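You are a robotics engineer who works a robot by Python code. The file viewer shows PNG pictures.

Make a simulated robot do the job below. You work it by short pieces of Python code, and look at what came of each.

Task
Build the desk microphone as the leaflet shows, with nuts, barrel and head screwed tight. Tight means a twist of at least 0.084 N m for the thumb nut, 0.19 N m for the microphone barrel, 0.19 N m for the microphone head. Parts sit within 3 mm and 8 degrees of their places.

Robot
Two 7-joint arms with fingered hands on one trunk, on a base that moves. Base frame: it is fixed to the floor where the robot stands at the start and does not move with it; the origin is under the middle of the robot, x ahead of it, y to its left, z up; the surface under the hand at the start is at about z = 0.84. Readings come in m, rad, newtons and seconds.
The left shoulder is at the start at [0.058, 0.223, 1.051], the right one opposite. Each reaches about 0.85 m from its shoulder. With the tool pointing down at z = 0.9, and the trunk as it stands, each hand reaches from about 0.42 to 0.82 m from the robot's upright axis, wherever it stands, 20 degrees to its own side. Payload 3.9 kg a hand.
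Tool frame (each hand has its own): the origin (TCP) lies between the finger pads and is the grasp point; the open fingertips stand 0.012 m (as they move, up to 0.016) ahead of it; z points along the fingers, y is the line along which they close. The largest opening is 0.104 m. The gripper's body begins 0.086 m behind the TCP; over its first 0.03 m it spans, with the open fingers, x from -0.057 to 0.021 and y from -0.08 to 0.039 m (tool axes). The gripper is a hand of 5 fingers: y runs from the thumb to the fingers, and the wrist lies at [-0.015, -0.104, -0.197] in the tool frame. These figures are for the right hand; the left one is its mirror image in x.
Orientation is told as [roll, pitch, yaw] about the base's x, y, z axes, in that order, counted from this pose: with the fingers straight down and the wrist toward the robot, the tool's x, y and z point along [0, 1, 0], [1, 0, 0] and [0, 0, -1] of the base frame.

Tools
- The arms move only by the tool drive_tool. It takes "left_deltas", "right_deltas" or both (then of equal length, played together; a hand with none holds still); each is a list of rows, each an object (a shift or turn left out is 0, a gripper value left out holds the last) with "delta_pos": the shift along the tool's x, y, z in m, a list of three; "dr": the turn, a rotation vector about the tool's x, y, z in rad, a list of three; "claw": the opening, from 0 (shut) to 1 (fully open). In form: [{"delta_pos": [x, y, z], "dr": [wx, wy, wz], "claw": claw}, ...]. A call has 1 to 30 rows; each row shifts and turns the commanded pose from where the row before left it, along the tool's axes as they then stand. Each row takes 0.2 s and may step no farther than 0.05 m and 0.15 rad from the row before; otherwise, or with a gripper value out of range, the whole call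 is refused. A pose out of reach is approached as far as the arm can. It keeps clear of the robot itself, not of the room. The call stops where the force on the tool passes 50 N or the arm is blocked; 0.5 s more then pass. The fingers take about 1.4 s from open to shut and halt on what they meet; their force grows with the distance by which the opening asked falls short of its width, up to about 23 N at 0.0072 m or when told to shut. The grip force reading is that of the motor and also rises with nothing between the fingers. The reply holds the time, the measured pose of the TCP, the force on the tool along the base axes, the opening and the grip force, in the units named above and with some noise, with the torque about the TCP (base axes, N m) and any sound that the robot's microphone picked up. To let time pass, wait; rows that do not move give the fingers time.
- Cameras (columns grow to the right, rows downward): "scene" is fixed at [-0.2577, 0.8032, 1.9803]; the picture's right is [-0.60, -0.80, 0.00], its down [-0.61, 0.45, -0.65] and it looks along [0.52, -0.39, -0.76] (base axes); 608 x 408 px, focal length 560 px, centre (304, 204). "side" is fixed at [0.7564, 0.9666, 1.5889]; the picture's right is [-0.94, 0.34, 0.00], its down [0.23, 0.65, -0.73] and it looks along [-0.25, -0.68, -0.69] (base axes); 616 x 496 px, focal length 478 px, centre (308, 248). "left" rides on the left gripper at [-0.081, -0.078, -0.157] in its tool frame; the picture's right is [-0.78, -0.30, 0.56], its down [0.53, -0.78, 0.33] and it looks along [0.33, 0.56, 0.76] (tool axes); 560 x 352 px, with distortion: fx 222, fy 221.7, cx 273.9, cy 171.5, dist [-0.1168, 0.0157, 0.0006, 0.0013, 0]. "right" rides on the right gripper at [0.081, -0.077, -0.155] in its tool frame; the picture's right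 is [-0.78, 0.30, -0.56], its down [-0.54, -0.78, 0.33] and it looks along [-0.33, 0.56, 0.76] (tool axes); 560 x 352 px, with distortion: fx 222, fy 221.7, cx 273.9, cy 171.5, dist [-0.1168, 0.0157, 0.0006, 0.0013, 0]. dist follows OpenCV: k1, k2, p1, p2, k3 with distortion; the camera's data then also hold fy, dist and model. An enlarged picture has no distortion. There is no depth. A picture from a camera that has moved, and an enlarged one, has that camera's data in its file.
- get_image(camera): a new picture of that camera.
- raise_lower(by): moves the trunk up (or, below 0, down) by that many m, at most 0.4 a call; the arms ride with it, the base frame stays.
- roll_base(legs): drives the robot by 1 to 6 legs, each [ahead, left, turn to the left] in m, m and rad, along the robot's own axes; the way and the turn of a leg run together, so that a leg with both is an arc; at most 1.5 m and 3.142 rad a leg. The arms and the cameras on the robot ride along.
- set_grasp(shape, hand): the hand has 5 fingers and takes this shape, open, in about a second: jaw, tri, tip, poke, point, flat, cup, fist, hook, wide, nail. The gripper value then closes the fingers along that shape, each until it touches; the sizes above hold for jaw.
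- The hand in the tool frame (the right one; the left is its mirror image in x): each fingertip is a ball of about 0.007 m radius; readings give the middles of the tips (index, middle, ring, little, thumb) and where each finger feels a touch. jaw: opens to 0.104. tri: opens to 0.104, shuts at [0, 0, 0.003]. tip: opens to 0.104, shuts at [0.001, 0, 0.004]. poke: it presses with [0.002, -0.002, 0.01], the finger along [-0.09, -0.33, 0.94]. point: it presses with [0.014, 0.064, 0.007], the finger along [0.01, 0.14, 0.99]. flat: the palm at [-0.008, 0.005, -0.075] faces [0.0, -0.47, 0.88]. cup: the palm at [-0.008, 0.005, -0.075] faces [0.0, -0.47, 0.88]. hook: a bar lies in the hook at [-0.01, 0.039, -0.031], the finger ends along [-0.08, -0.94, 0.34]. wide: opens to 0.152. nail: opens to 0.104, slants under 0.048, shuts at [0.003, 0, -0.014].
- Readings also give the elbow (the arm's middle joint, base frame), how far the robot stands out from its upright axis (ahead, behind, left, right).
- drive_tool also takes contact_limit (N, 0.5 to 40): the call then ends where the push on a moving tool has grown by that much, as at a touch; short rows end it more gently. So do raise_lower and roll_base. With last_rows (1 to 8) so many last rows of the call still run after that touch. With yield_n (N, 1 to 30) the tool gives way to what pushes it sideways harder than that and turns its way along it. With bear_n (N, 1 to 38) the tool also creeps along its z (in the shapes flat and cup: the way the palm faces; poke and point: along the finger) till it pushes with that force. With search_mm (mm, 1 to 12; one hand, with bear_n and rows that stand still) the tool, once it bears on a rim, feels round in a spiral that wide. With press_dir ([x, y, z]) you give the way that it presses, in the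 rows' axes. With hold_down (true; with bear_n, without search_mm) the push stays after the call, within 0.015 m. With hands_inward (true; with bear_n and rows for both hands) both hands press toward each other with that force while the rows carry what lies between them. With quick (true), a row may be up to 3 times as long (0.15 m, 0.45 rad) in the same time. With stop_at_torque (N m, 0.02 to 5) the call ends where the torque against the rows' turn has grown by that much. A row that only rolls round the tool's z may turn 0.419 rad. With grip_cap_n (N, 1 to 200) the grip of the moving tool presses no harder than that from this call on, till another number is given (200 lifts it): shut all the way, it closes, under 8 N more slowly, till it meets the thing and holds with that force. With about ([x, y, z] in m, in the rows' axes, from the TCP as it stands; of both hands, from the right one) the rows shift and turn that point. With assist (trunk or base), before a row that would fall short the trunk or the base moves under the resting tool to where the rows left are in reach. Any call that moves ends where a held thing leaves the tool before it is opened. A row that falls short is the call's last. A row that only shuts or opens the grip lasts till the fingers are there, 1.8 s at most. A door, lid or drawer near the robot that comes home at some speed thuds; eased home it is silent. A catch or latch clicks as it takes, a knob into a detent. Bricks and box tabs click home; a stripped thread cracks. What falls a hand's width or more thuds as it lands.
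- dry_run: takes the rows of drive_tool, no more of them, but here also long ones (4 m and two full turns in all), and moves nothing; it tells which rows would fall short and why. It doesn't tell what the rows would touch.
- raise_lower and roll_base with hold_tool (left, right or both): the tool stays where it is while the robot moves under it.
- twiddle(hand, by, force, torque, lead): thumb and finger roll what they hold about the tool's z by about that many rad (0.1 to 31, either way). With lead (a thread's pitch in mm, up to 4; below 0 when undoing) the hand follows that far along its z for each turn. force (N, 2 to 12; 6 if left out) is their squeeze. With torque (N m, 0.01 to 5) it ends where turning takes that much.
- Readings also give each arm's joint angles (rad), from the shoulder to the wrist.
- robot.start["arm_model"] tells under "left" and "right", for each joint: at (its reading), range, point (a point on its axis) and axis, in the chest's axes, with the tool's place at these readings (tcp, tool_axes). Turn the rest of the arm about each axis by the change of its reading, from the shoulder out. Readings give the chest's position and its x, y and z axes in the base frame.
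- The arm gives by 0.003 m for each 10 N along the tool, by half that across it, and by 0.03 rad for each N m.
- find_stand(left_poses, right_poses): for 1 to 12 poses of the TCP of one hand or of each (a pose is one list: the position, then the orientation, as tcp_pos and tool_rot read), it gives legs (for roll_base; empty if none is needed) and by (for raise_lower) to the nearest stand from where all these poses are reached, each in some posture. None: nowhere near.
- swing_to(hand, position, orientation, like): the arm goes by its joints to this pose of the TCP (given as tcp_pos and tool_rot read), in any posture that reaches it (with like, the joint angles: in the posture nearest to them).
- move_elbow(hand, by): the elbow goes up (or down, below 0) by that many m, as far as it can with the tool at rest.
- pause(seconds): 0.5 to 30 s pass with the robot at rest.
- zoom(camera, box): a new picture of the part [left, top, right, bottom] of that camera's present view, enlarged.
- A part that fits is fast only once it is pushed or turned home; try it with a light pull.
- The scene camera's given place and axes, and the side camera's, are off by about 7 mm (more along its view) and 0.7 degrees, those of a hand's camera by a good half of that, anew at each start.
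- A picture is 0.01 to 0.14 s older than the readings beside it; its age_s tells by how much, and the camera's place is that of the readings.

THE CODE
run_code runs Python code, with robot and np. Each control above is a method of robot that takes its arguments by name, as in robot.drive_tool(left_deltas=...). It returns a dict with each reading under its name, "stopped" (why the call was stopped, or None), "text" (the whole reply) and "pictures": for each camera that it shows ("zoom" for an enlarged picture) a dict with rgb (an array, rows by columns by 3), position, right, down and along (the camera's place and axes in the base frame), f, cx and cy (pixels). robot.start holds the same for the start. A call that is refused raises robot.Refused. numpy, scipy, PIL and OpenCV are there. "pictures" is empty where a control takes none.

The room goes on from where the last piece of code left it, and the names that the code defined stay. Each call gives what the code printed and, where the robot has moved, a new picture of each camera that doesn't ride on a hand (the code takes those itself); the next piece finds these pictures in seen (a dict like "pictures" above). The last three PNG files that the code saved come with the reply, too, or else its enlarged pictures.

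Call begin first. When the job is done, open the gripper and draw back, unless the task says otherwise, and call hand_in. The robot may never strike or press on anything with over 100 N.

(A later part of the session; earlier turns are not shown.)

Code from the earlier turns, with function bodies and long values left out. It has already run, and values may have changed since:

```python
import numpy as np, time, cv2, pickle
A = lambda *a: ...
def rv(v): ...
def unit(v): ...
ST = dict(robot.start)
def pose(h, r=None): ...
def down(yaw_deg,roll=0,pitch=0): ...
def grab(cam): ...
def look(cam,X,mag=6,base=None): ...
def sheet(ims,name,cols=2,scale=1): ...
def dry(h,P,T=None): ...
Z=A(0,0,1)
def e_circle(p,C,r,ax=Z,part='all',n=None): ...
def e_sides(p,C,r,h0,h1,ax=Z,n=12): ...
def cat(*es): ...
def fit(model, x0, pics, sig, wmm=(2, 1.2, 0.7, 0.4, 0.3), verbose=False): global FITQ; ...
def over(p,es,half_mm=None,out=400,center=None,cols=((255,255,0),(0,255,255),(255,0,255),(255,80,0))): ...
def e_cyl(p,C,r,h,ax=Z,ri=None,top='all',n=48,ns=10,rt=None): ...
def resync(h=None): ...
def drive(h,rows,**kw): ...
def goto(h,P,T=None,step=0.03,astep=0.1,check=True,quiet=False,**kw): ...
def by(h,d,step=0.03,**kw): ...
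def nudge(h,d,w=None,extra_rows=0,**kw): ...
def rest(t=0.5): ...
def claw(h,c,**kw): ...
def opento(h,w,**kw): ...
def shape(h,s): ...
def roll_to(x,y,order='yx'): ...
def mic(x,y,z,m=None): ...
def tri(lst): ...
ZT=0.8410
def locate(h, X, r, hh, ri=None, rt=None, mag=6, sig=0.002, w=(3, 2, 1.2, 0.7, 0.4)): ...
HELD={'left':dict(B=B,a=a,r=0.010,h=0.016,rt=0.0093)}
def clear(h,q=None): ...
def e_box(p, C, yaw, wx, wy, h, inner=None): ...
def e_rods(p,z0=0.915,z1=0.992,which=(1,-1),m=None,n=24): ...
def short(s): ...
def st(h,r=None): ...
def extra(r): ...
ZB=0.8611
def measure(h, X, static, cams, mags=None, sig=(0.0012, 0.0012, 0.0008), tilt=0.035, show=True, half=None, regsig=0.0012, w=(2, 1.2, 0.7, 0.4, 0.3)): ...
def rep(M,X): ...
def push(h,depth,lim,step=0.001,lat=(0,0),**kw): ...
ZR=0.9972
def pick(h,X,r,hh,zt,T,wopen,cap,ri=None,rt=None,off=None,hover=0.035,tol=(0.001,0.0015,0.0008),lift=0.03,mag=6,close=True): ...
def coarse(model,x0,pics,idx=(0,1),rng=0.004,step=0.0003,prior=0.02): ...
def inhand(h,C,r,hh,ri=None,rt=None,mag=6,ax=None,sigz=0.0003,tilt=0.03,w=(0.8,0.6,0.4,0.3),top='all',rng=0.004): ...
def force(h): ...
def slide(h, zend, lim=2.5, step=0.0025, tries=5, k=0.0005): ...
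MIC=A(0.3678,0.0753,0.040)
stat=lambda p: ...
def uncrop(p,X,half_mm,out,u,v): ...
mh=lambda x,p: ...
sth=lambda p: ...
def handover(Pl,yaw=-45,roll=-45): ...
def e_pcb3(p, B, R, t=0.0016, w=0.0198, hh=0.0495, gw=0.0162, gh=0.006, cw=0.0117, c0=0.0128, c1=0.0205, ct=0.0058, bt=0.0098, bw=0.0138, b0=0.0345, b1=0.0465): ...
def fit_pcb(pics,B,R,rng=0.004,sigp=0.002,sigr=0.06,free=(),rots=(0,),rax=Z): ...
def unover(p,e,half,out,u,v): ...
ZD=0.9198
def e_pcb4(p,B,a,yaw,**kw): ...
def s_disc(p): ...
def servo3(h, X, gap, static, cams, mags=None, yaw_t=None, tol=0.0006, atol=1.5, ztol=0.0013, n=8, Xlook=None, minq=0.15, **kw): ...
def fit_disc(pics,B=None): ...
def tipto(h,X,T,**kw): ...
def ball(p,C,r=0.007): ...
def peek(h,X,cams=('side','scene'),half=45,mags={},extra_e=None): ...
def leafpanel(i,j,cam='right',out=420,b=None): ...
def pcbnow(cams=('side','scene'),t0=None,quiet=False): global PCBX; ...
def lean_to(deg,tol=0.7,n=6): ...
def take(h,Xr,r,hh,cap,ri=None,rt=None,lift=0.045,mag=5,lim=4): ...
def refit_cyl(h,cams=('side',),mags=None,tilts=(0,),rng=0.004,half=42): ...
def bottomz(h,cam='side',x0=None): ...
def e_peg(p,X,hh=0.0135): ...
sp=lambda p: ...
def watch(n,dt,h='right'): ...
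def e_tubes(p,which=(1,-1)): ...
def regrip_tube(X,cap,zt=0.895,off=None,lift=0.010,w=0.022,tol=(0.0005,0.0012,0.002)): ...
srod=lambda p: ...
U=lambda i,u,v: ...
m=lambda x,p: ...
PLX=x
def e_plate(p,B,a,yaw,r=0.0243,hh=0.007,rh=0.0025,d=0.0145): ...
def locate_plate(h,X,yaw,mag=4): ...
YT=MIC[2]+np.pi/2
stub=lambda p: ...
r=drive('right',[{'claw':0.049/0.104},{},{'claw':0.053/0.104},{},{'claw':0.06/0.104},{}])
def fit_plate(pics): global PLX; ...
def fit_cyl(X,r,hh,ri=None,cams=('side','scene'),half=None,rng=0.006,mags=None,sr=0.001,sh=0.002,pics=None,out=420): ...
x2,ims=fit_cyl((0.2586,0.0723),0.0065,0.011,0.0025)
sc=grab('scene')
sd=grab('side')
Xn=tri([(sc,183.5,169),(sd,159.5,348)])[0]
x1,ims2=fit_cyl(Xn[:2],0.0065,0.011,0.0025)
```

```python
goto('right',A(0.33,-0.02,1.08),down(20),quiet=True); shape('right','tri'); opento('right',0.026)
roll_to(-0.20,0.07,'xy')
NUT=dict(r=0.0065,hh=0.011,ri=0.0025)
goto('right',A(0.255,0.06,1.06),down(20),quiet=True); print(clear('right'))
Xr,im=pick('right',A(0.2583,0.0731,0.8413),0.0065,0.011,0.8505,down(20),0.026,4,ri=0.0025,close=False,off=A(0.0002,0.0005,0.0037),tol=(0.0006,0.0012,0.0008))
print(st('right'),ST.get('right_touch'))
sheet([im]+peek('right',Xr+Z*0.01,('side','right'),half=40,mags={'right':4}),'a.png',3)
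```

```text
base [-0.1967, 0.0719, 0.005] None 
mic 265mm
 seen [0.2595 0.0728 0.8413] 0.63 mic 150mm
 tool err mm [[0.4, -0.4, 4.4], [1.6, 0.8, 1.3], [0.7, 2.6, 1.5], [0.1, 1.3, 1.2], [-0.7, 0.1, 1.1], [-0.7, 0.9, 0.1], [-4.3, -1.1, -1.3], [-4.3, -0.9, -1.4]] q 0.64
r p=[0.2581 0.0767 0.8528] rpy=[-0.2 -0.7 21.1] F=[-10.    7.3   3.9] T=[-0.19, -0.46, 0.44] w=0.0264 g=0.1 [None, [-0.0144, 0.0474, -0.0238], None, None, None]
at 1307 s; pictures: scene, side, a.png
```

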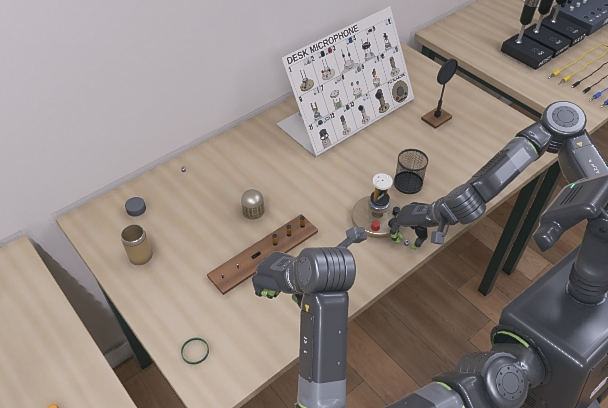

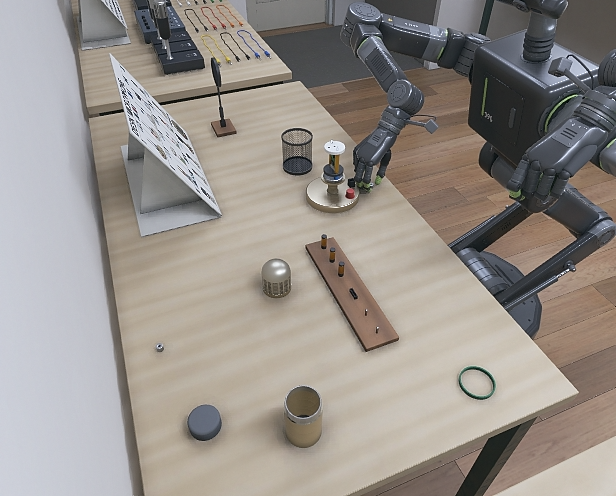

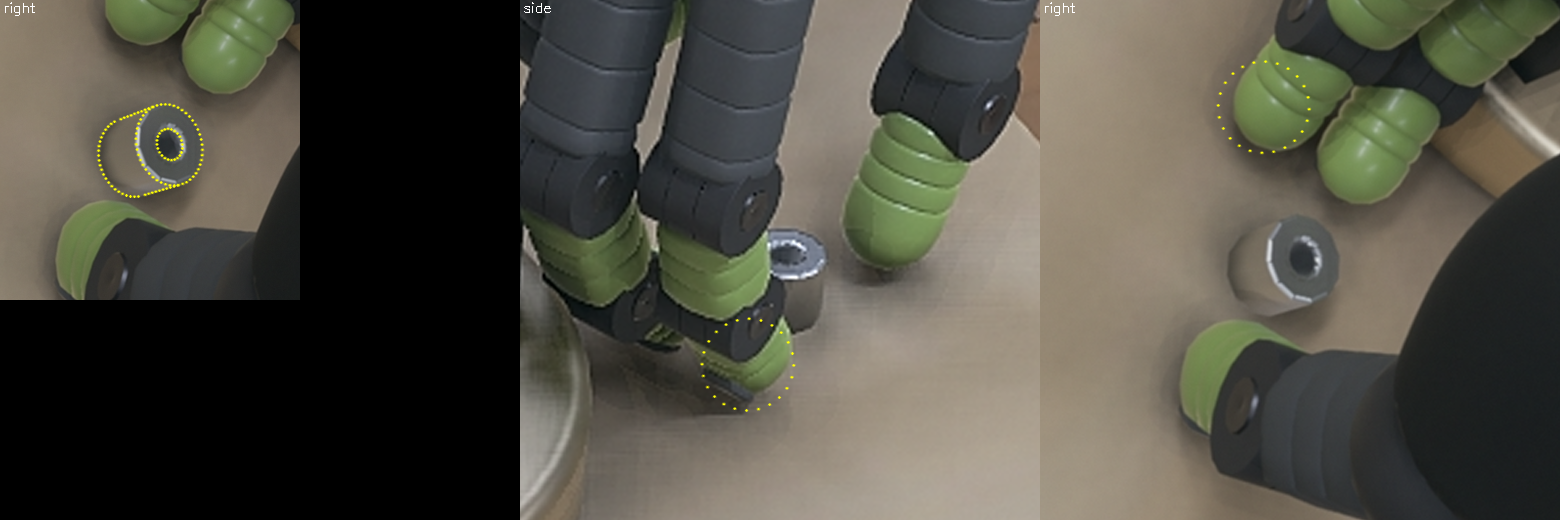

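```python
resync('right')
nudge('right',A(-0.003,0.0015,0.001)); rest(); print(st('right'))
by('right',A(-0.002,0,0.06),0.008); rest(); by('right',A(-0.02,-0.08,0.03),quiet=True); rest()
X=mic(-0.02,0,0.89); PS=[look('side',X,5),look('scene',X,5)]
def e_base(p,m=None):
    m=MIC if m is None else m
    return cat(e_box(p,mic(-0.052,0,ZB,m),m[2],0.0146,0.0146,0.018),e_circle(p,mic(0,0,ZD+0.007,m),0.0241,part='near'),*[e_sides(p,mic(0,0.017*s,0,m),0.005,0.93,0.97,Z,10) for s in(1,-1)])
print(MIC)
ims=[over(p,[e_base(p)],75,600,center=X) for p in PS]
ims+=fit_plate([look('side',mic(0,0,0.97),6),look('scene',mic(0,0,0.97),6)])
sheet(ims,'a.png',2)
```

```text
r p=[0.2556 0.076  0.8537] rpy=[-0.2 -0.3 20.7] F=[-4.7  5.3  2.4] T=[-0.09, -0.26, 0.26] w=0.0263 g=0.0
r p=[0.2574 0.0748 0.9143] rpy=[ 0.2  0.1 19.9] F=[-0.6  0.1 -0.1] T=[0.0, -0.03, 0.04] w=0.0264 g=0.0 
[0.3678 0.0753 0.04  ]
plate off [ 0.3 -0.   1.1] tilt/yaw [ 0.   0.9 -0.3] [0.69, 0.78]
at 1313 s; pictures: scene, side, a.png
```

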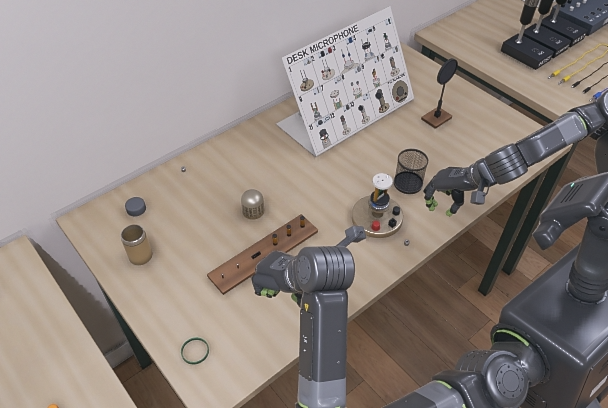

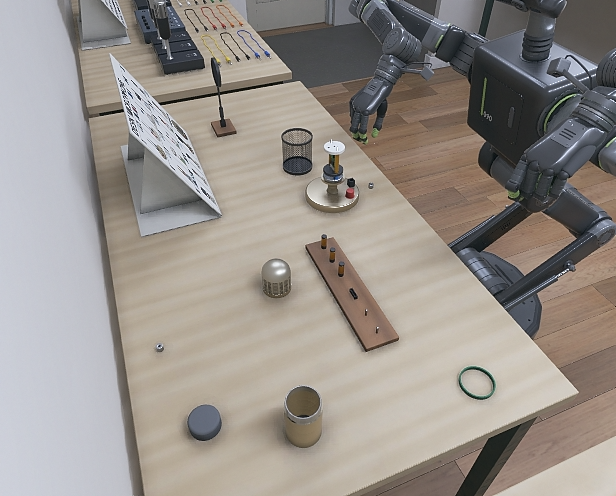

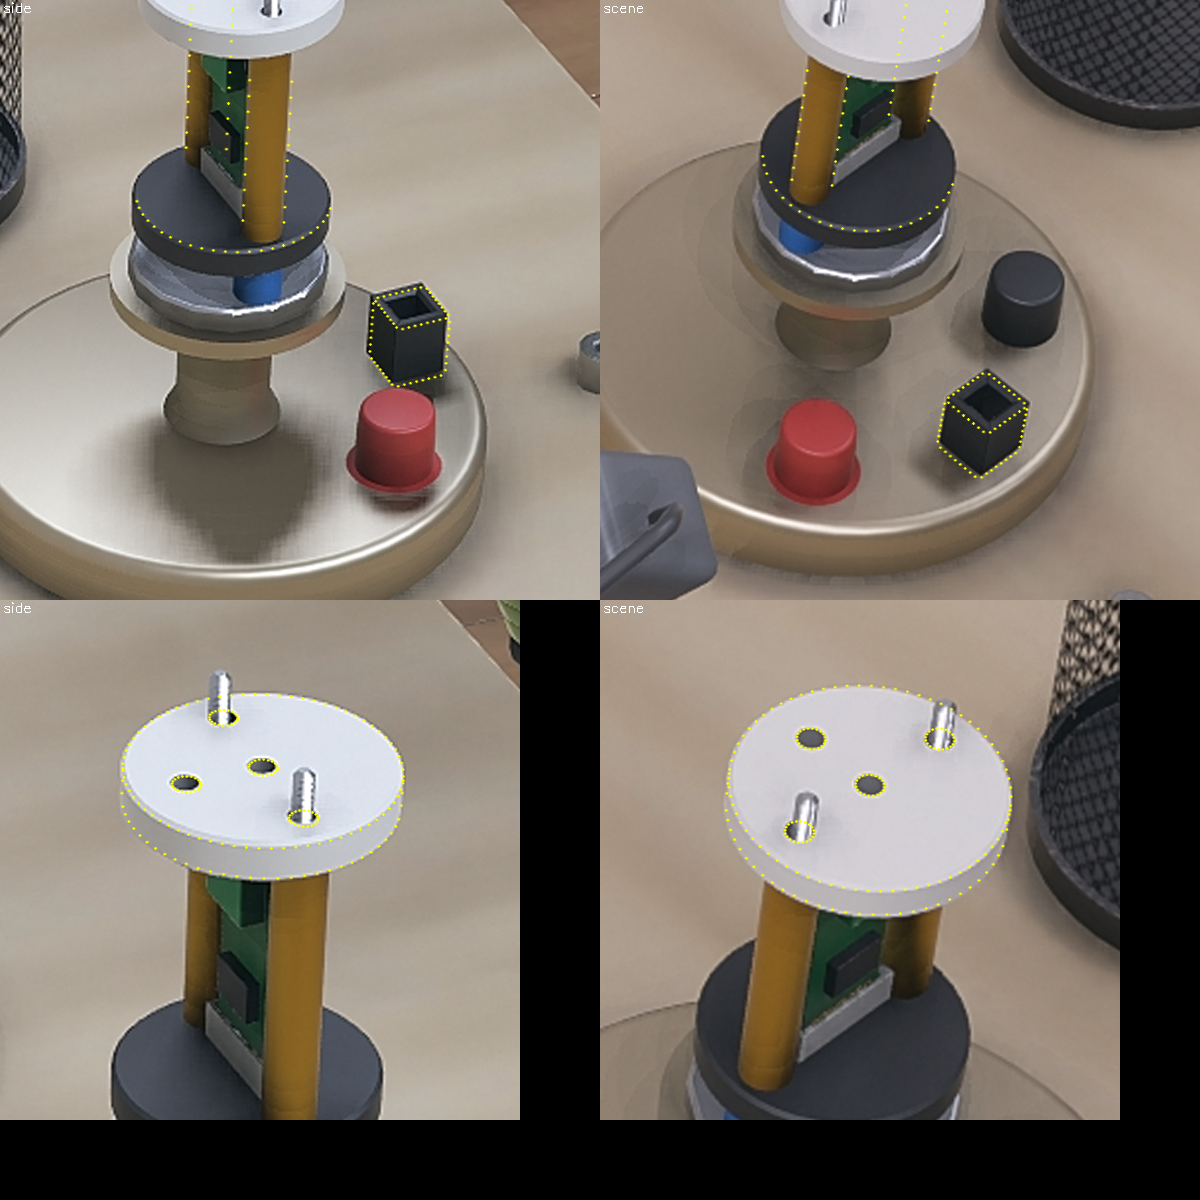

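```python
def refit_mic(show=True):
    global MIC
    X=mic(0,0,0.99); PS=[look('side',X,6),look('scene',X,6)]; X2=mic(-0.052,0,0.87); PS2=[look('side',X2,6),look('scene',X2,6)]
    for p in PS2: p['sock']=1
    def m(x,p):
        mm=MIC+x[:3]
        if 'sock' in p: return e_box(p,mic(-0.052,0,ZB+0.0003,mm),mm[2],0.0146,0.0146,0.018)
        return e_rods(p,0.9895,0.9955,m=mm,n=14)
    x=fit(m,np.zeros(3),PS+PS2,[0.001,0.001,0.02],(1.5,1,0.6,0.4,0.3)); ims=[over(p,m(x,p),25,400) for p in PS+PS2]
    MIC=MIC+x; print('MIC',MIC,x,FITQ); return ims
ims=refit_mic()
def centre_on(h,X,zt,r,hh,ri=None,rt=None,tol=(0.0006,0.0015,0.0009),n=10,off=None,mag=6,gain=0.5,fmax=2.5):
    off=A(0,-0.0003,0.0037) if off is None else off; Xr=np.array(X,float); log=[]
    for k in range(n):
        rest()
        if np.linalg.norm(force(h))>fmax: print(st(h),ST.get(h+'_touch')); raise RuntimeError('force')
        Xr,im,q=locate(h,Xr,r,hh,ri,rt,mag)
        P,Tm=pose(h); c=P+Tm@off; e=A(Xr[0],Xr[1],zt)-c; et=Tm.T@e; log.append((et*1000).round(1).tolist())
        if (np.abs(et)<tol).all() or k==n-1: break
        nudge(h,e*gain)
    print(' tool err mm',log,'q',q)
    return Xr,im
sheet(ims,'b.png',4)
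print(dry('right',A(0.2585,0.073,0.854),down(-30))['text'][:200])
```

```text
MIC [0.3682 0.0747 0.049 ] [ 0.0004 -0.0006  0.009 ] [0.78, 0.91, 0.99, 0.99]
every row is in reach
right fingertips at the last pose, as now bent (base frame): [[0.28, 0.07, 0.85], [0.271, 0.054, 0.85], [0.239, 0.054, 0.91], [0.233, 0.045, 0.916], [0.239, 0.083, 0.851]]
at 1313 s; pictures: scene, side, b.png
```

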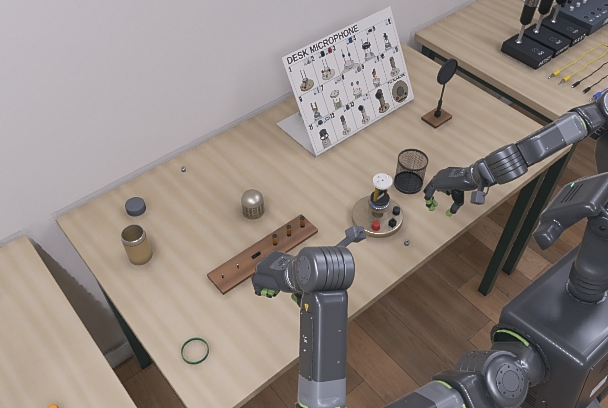

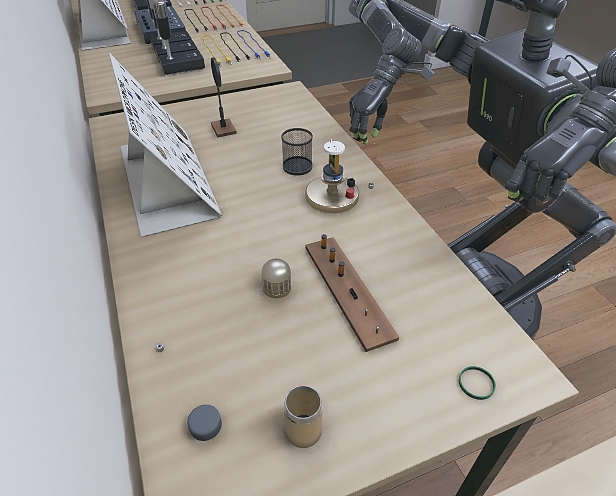

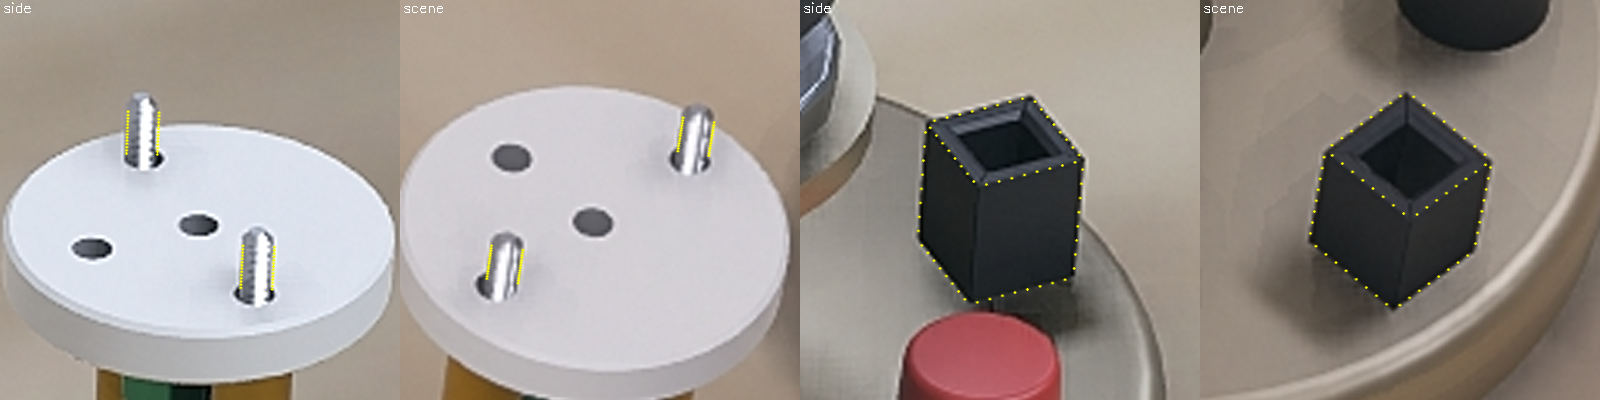

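```python
goto('right',A(0.245,0.05,0.93),down(-40),quiet=True); print(clear('right'),ST['right_joint angles'])
Xr,im=pick('right',A(0.2590,0.0730,0.8413),0.0065,0.011,0.8503,down(-40),0.023,4,ri=0.0025,close=False,off=A(0.0002,0.0005,0.0037),tol=(0.0006,0.0012,0.0008))
print(st('right'),ST.get('right_touch'))
sheet([im]+peek('right',Xr+A(0.015,0,0.01),('side','right'),half=50,mags={'right':4}),'a.png',3)
```

```text
mic 172mm [2.222, 0.197, -1.784, 1.909, -1.611, 1.775, -0.806]
 seen [0.2577 0.0728 0.8413] 0.54 mic 144mm
 tool err mm [[4.0, -1.9, 3.2], [1.8, 2.6, 1.1], [1.7, -1.0, 2.6], [-1.6, -0.3, 0.9], [-3.2, -0.0, 0.6], [-0.0, -0.1, -1.3], [-0.2, -0.6, 1.1], [-0.0, -0.5, 1.1], [-1.4, 1.0, -0.3], [0.2, 2.1, -1.1]] q 0.59
r p=[0.2562 0.0728 0.8529] rpy=[ -0.3   0.2 -40.2] F=[0.2 0.5 0.3] T=[-0.02, 0.0, 0.01] w=0.0228 g=0.1 None
at 1329 s; pictures: scene, side, a.png
```

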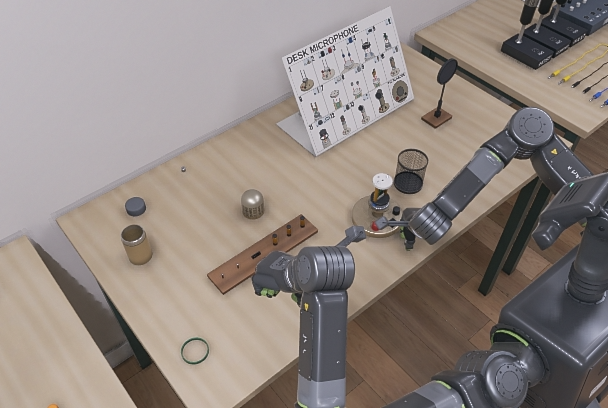

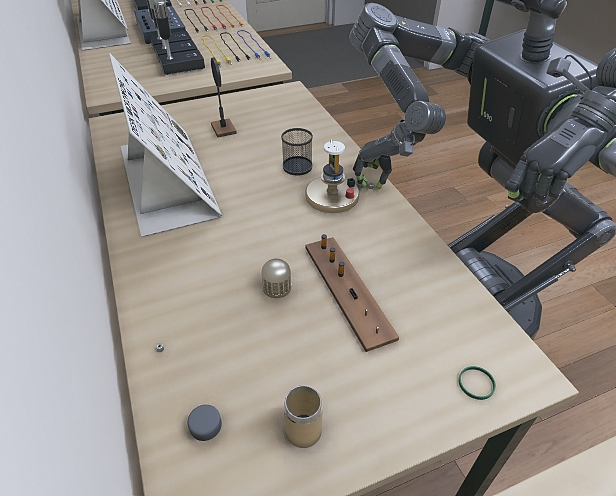

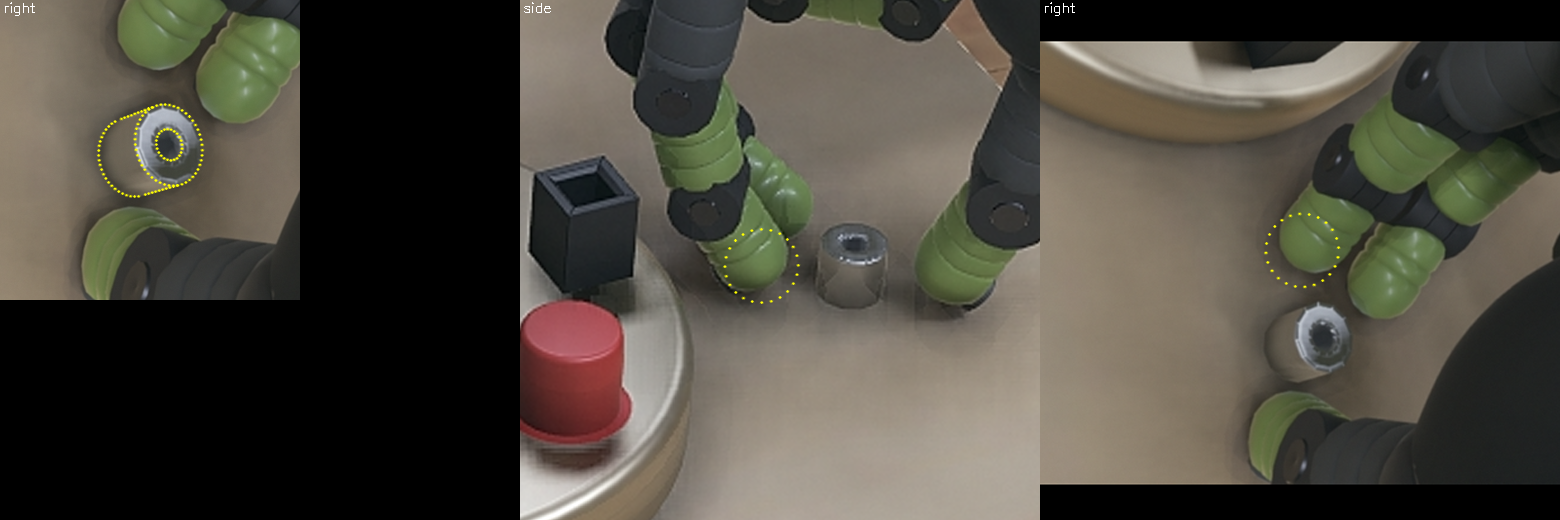

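```python
P,Tm=pose('right'); C0=Tm.T@(Xr-P); C0[1]=0.001
claw('right',0,grip_cap_n=4); rest(); print(st('right'),ST.get('right_touch'))
by('right',A(0,0,0.012),0.003,quiet=True); rest()
B,a,im2=inhand('right',C0,0.0065,0.011,0.0025); print(st('right'),ST.get('right_touch'))
rest(4); B,a,im3=inhand('right',B,0.0065,0.011,0.0025,ax=a,rng=0.001); print(st('right'),ST.get('right_touch'))
HELD['right']=dict(B=B,a=a,r=0.0065,h=0.011,ri=0.0025)
sheet([im2,im3]+peek('right',Xr+A(0,0,0.018),('side',),half=30),'a.png',3)
```

```text
r p=[0.2561 0.0728 0.8531] rpy=[ -0.3   0.2 -40.2] F=[-0.3 -0.1  0.5] T=[0.04, 0.01, -0.02] w=0.0022 g=3.4 [[0.0055, 0.003, 0.0054], [-0.0044, 0.0035, 0.0043], None, None, [-0.0012, -0.007, 0.0039]]
 in hand: bottom [ 1.67 -1.68 11.57] tilt deg [-0.4  0.8] q [0.28]
r p=[0.2594 0.0713 0.8636] rpy=[ -0.3   0.2 -40.2] F=[0.  0.3 0. ] T=[-0.03, 0.01, 0.02] w=0.0046 g=3.1 [[0.0056, 0.0034, 0.0038], [-0.0052, 0.0035, 0.0041], None, None, [-0.0016, -0.0059, 0.0033]]
 in hand: bottom [ 1.7  -1.66 11.52] tilt deg [-0.8  0.2] q [0.23]
r p=[0.2594 0.0712 0.8636] rpy=[ -0.3   0.2 -40.2] F=[-0.   0.  -0.1] T=[0.01, 0.02, 0.02] w=0.0048 g=3.0 [[0.0064, 0.0033, 0.0038], [-0.0045, 0.0036, 0.0041], None, None, [-0.001, -0.006, 0.0029]]
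at 1338 s; pictures: scene, side, a.png
```

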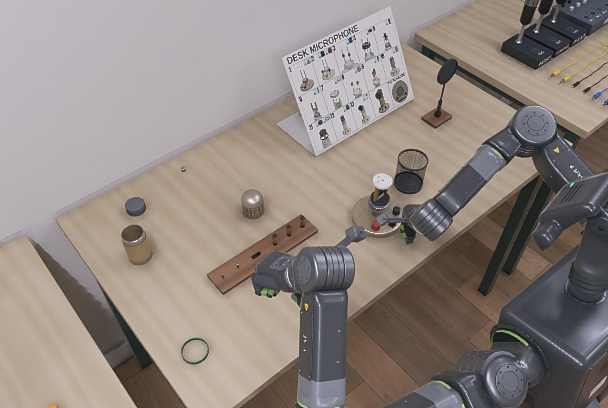

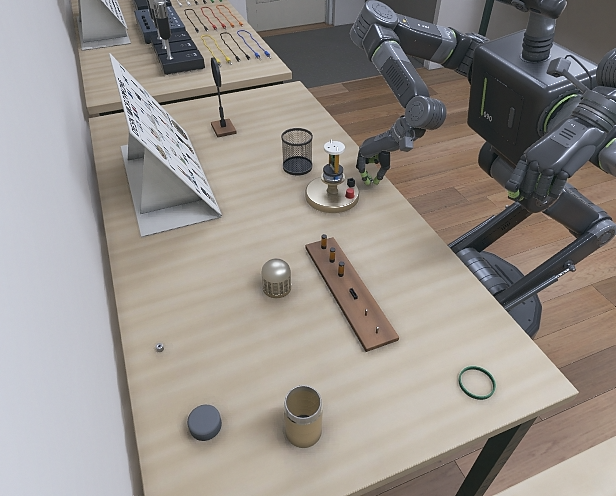

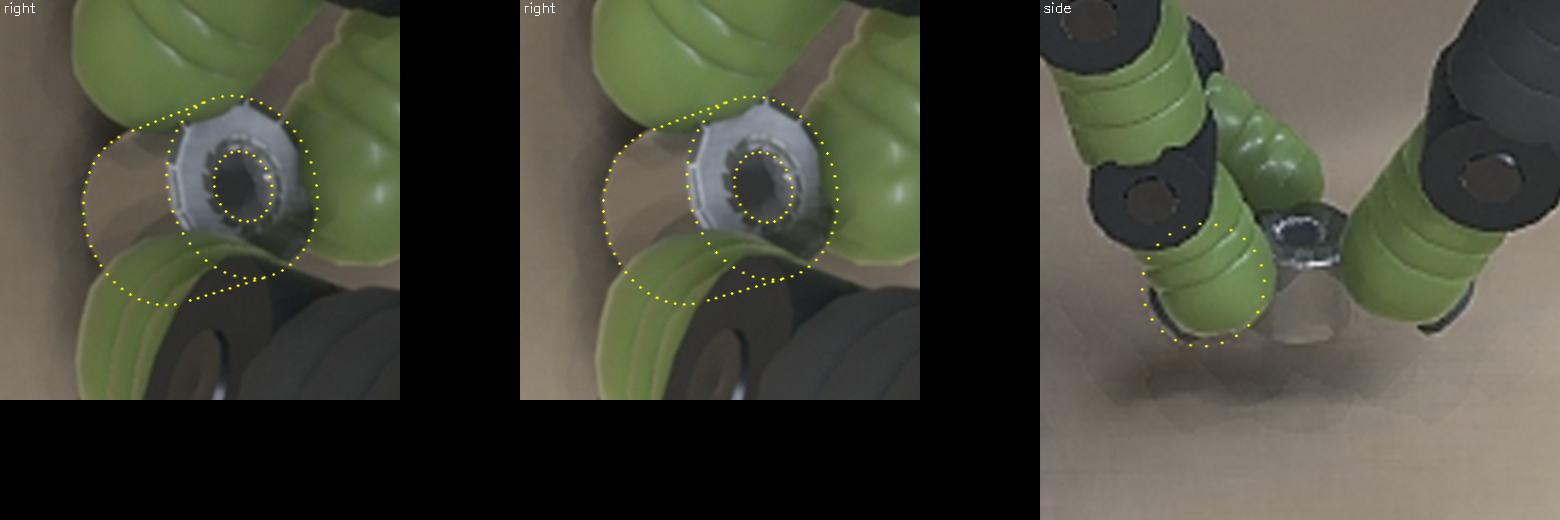

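```python
HELD['right']['B']=A(0.0012,-0.0012,0.0115); HELD['right']['a']=A(0,0,-1)
by('right',A(-0.005,0,0.05),0.008,quiet=True)
goto('right',A(0.26,0.05,1.03),down(0),step=0.02,quiet=True)
RR=mic(0,-0.017,ZR); RL=mic(0,0.017,ZR); T=down(15)
goto('right',RR+A(0,0,0.015)-T@HELD['right']['B'],T,step=0.012,quiet=True); rest(); print(st('right'),clear('right'))
goto('right',RR+A(0,0,0.006)-T@HELD['right']['B'],T,step=0.003,quiet=True); rest()
PLB=mic(-0.0001,0.0006,0.9819); PLY=YT-0.005
def s_plate(p): return cat(e_plate(p,PLB,unit(A(0,0.015,1)),PLY),e_rods(p,0.990,0.9955,n=8))
M=measure('right',RR,s_plate,('side','scene','right'),{'right':5},half=30,tilt=0.02); rep(M,RR)
sheet(M['ims'],'a.png',3,1.5)
```

```text
r p=[0.3704 0.0578 1.0231] rpy=[-0.2 -0.1 14.7] F=[-0.4 -0.1  0.1] T=[-0.01, 0.01, 0.0] w=0.0035 g=2.9 mic 182mm
 off mm [ 0.68 -3.06  4.63] tilt [-0.6 -0.6] q [0.09, 0.16, 0.08] regq [0.75, 0.75, 0.61] reg [[0.6, 0.6, 0.6], [-0.4, 0.7, 0.6], [-0.2, 1.1, 1.8]]
at 1347 s; pictures: scene, side, a.png
```

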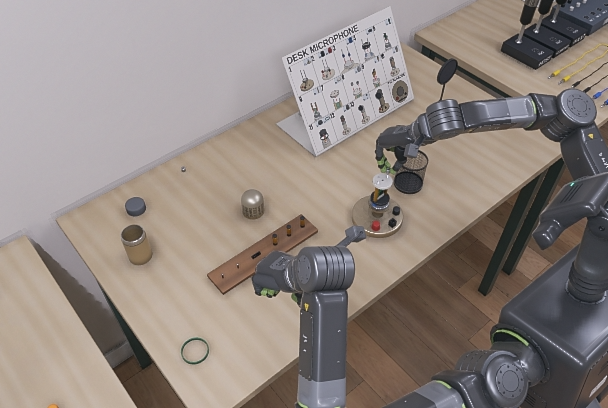

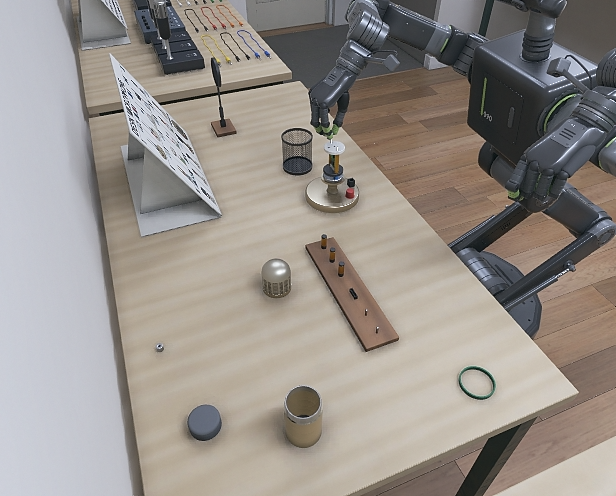

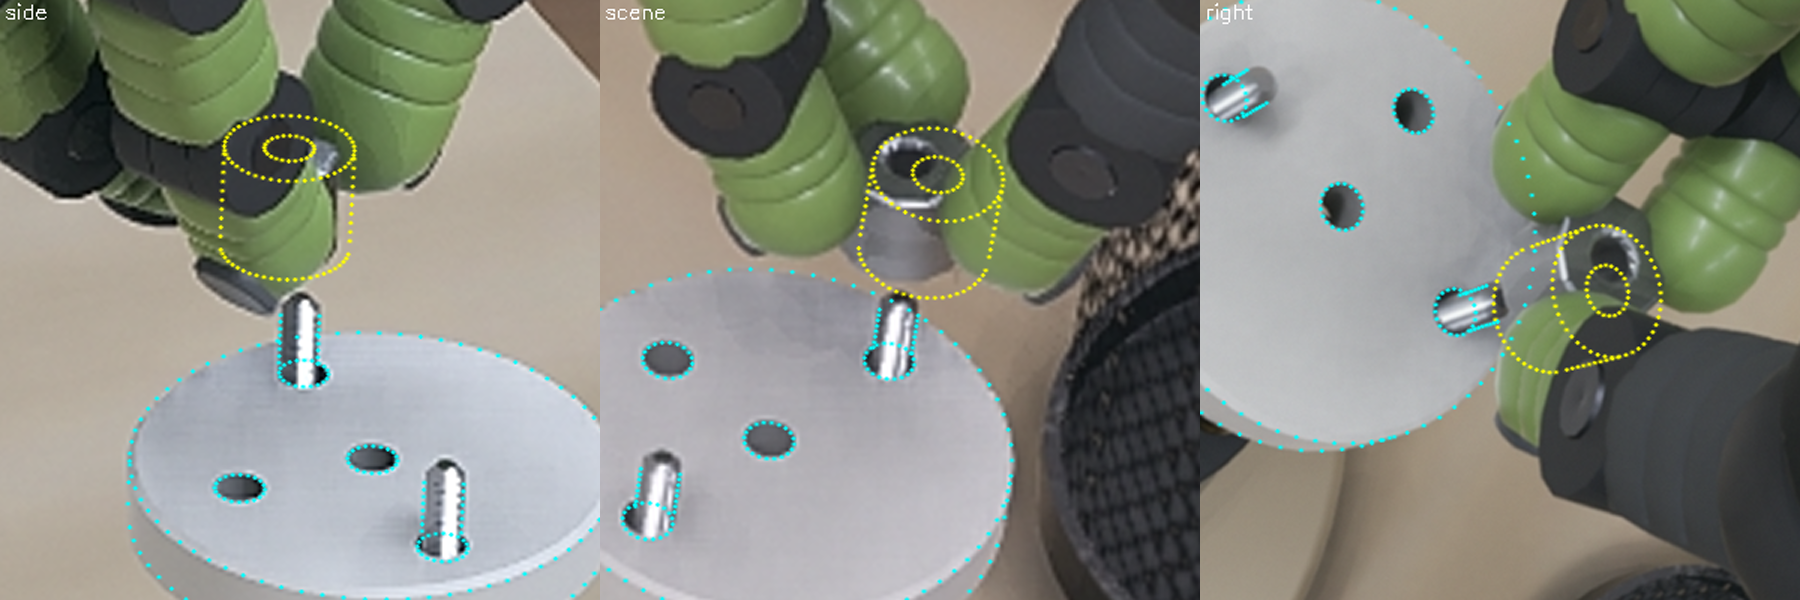

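```python
by('right',A(0,0,0.003),quiet=True)
T=down(-22); goto('right',RR+A(0,0,0.008)-T@A(0.001,0.001,0.0115),T,step=0.003,quiet=True); rest()
def e_nut(p,B,a,spin=0):
    return cat(e_circle(p,B+a*0.011,0.0031,a,n=28),e_circle(p,B+a*0.0104,0.0022,a,n=20),e_circle(p,B+a*0.0106,0.0063,a,n=36),e_circle(p,B+a*0.0003,0.0063,a,'near',40),e_sides(p,B,0.0064,0.001,0.010,a,6))
P,T=pose('right'); Xh=P+T@A(0.001,0.001,0.005)
PS=[look(c,Xh,6) for c in('side','scene','right')]
sheet([over(p,[e_nut(p,P+T@A(0.001,0.001,0.0115),Z)],22,600,center=Xh) for p in PS],'a.png',3); print(st('right'),ST.get('right_touch'))
```

```text
r p=[0.368  0.0574 1.016 ] rpy=[ -0.3   0.  -22. ] F=[-0.1 -0.2 -0.2] T=[-0.04, 0.0, -0.02] w=0.0035 g=3.1 [[0.0062, 0.0028, 0.0041], [-0.0051, 0.003, 0.0039], None, None, [-0.0016, -0.0062, 0.0037]]
at 1351 s; pictures: scene, side, a.png
```

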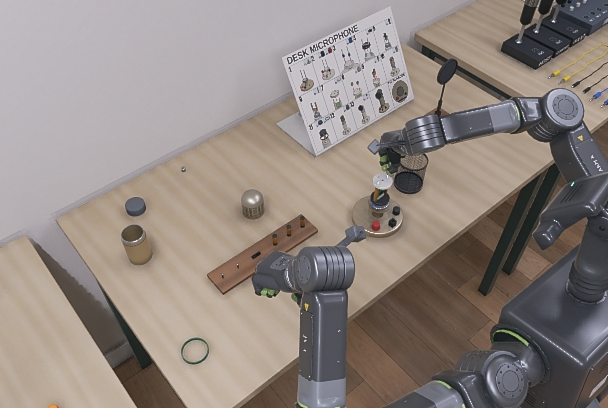

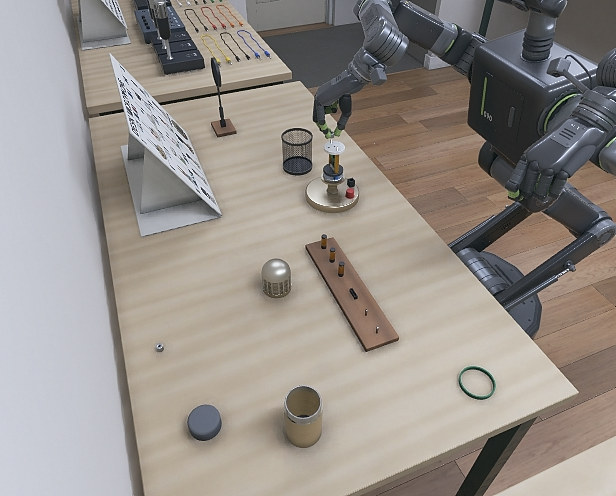

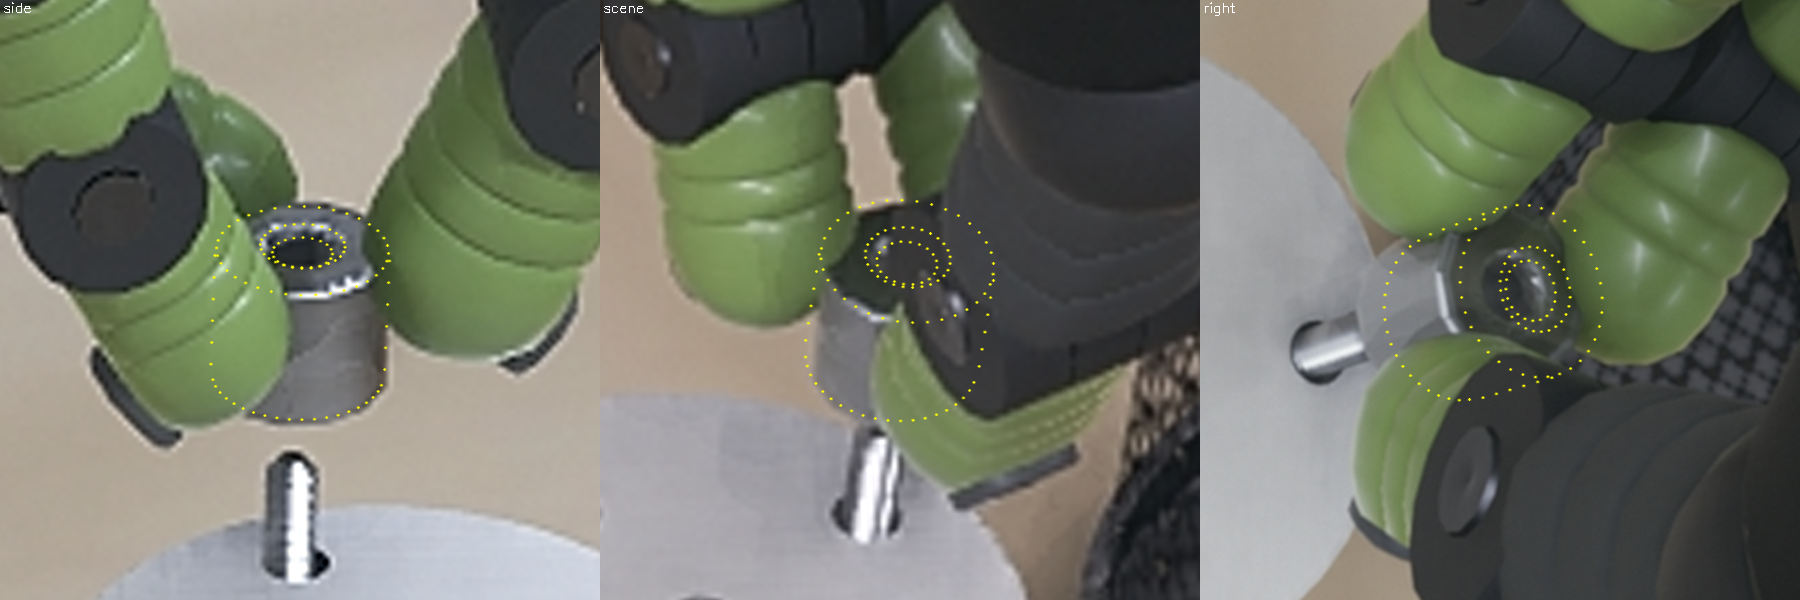

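```python
def own_fit(h,model,mag=6,sigz=0.0003,tilt=0.02,rng=0.003,half=15):
    H=HELD[h]; P,T=pose(h); C=H['B']; ax=H['a']; hh=H['h']; p=look(h,P+T@(C+ax*hh/2),mag)
    def un(x):
        a=unit(ax+A(x[3],x[4],0)); return C+ax*hh/2+x[:3]-a*hh/2,a
    def m(x,p):
        B,a=un(x); return model(p,P+T@B,T@a)
    x=coarse(m,np.zeros(5),[p],rng=rng,step=0.0002) if rng else np.zeros(5)
    x=fit(m,x,[p],[0.002,0.002,sigz,tilt,tilt],(0.8,0.6,0.4,0.3)); H['B'],H['a']=un(x)
    print(' own: B',(H['B']*1000).round(2),np.degrees(H['a'][:2]).round(1),FITQ); return over(p,m(x,p),half,400)
HELD['right']=dict(B=A(0.0018,0.001,0.0118),a=A(0,0,-1),r=0.0065,h=0.011,model=e_nut)
im=own_fit('right',e_nut)
M=measure('right',RR+Z*0.004,s_plate,('side','scene','right'),{'right':5},half=24,tilt=0.02); rep(M,RR)
sheet([im]+M['ims'],'a.png',4)
```

```text
own: B [ 2.54  0.17 11.8 ] [-0.1 -0. ] [0.25]
 off mm [-0.18 -0.32  6.4 ] tilt [ 1.4 -1.1] q [0.38, 0.2, 0.2] regq [0.71, 0.69, 0.55] reg [[0.6, 0.5, 0.5], [-0.3, 0.7, 0.6], [0.1, 2.7, 1.1]]
at 1351 s; pictures: a.png
```

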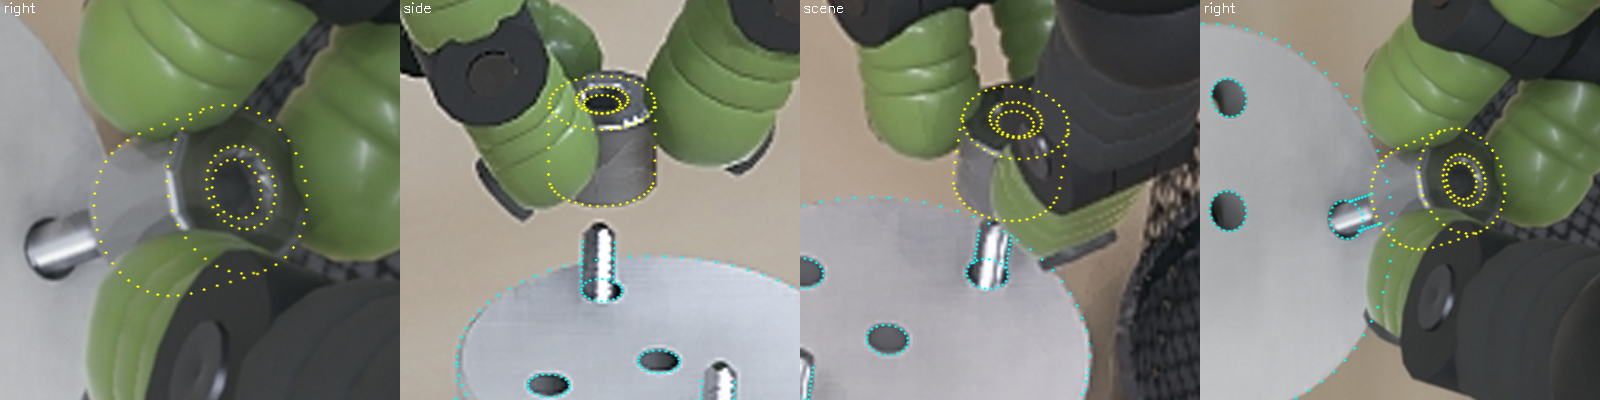

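```python
M=servo3('right',RR,0.0025,s_plate,('side','scene','right'),{'right':5},half=24,tilt=0.02,tol=0.0005,minq=0.12,n=10)
ims=M['ims']
if M['ok']:
    z0=pose('right')[0][2]; zb0=M['B'][2]
    s=push('right',0.008,1.2,step=0.0008); print('bottom z',zb0-(z0-pose('right')[0][2]))
    M=measure('right',RR,s_plate,('side','scene','right'),{'right':5},half=24,tilt=0.03); rep(M,RR); ims+=M['ims']
sheet(ims,'a.png',3,1.3)
```

```text
servo False [[-0.3, -0.1, 4.1], [0.3, 1.9, 0.8], [0.2, -0.7, 1.0], [-0.4, -1.2, 0.8], [-0.2, 2.6, -0.4], [-0.3, 2.5, 1.4], [0.3, -2.1, -0.8], [0.0, -1.2, 0.1], [0.8, -0.5, -1.2], [0.6, 1.9, -0.2]]
 off mm [0.61 1.9  2.34] tilt [-0.2  0.6] q [0.22, 0.23, 0.13] regq [0.72, 0.69, 0.47] reg [[0.5, 0.5, 0.4], [-0.4, 0.7, 0.6], [0.1, -0.0, 1.1]]
at 1360 s; pictures: scene, side, a.png
```

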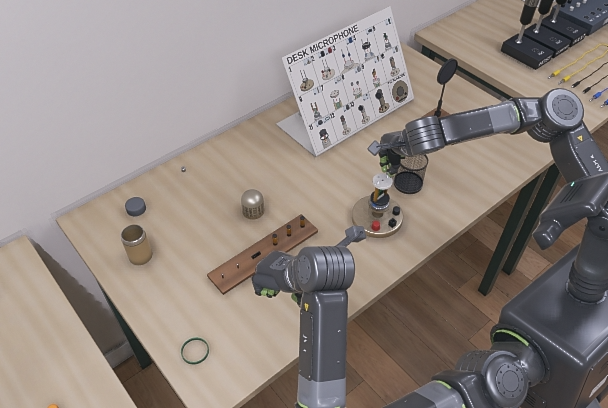

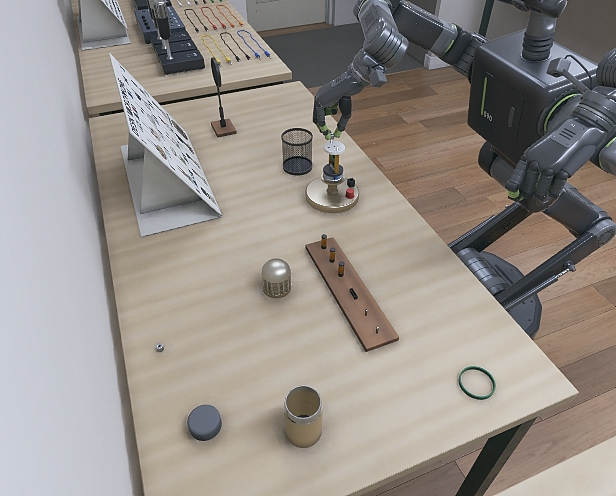

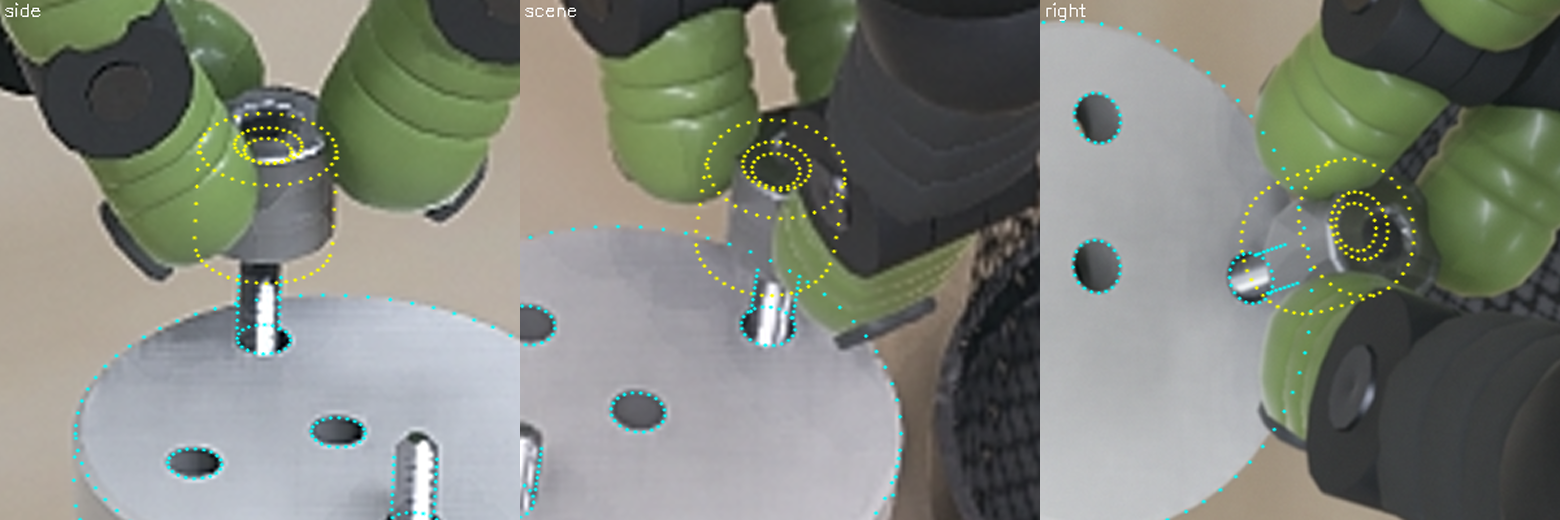

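```python
pk=M['pics']; U=lambda i,u,v: uncrop(pk[i],RR,24,400,(u-520*i)/1.3,v/1.3)
Xh,e=tri([U(0,275,119),U(2,1372,236)]); print((Xh-Z*0.011-RR)*1000,e)
P,T=pose('right'); print('pred',(P+T@HELD['right']['B']-M['own']-RR)*1000)
m=lambda x,p: e_nut(p,RR+x[:3],unit(A(x[3],x[4],1)))
x=np.r_[Xh-Z*0.011-RR,0,0]; x=coarse(m,x,pk,idx=(0,1,2),rng=0.0015,step=0.0003); x=fit(m,x,pk,[0.0005]*3+[0.02,0.02],(0.6,0.4,0.3)); print(x*1000,FITQ)
sheet([over(p,[m(x,p),s_plate(p)],18,560,center=RR+Z*0.004) for p in pk],'a.png',3)
```

```text
[-0.5695  1.7214  4.1333] [0.5 0.5]
pred [0.1884 2.2275 2.9357]
[-0.5659 -0.1962  3.4132 14.3002  0.3891] [0.28, 0.2, 0.3]
at 1360 s; pictures: a.png
```

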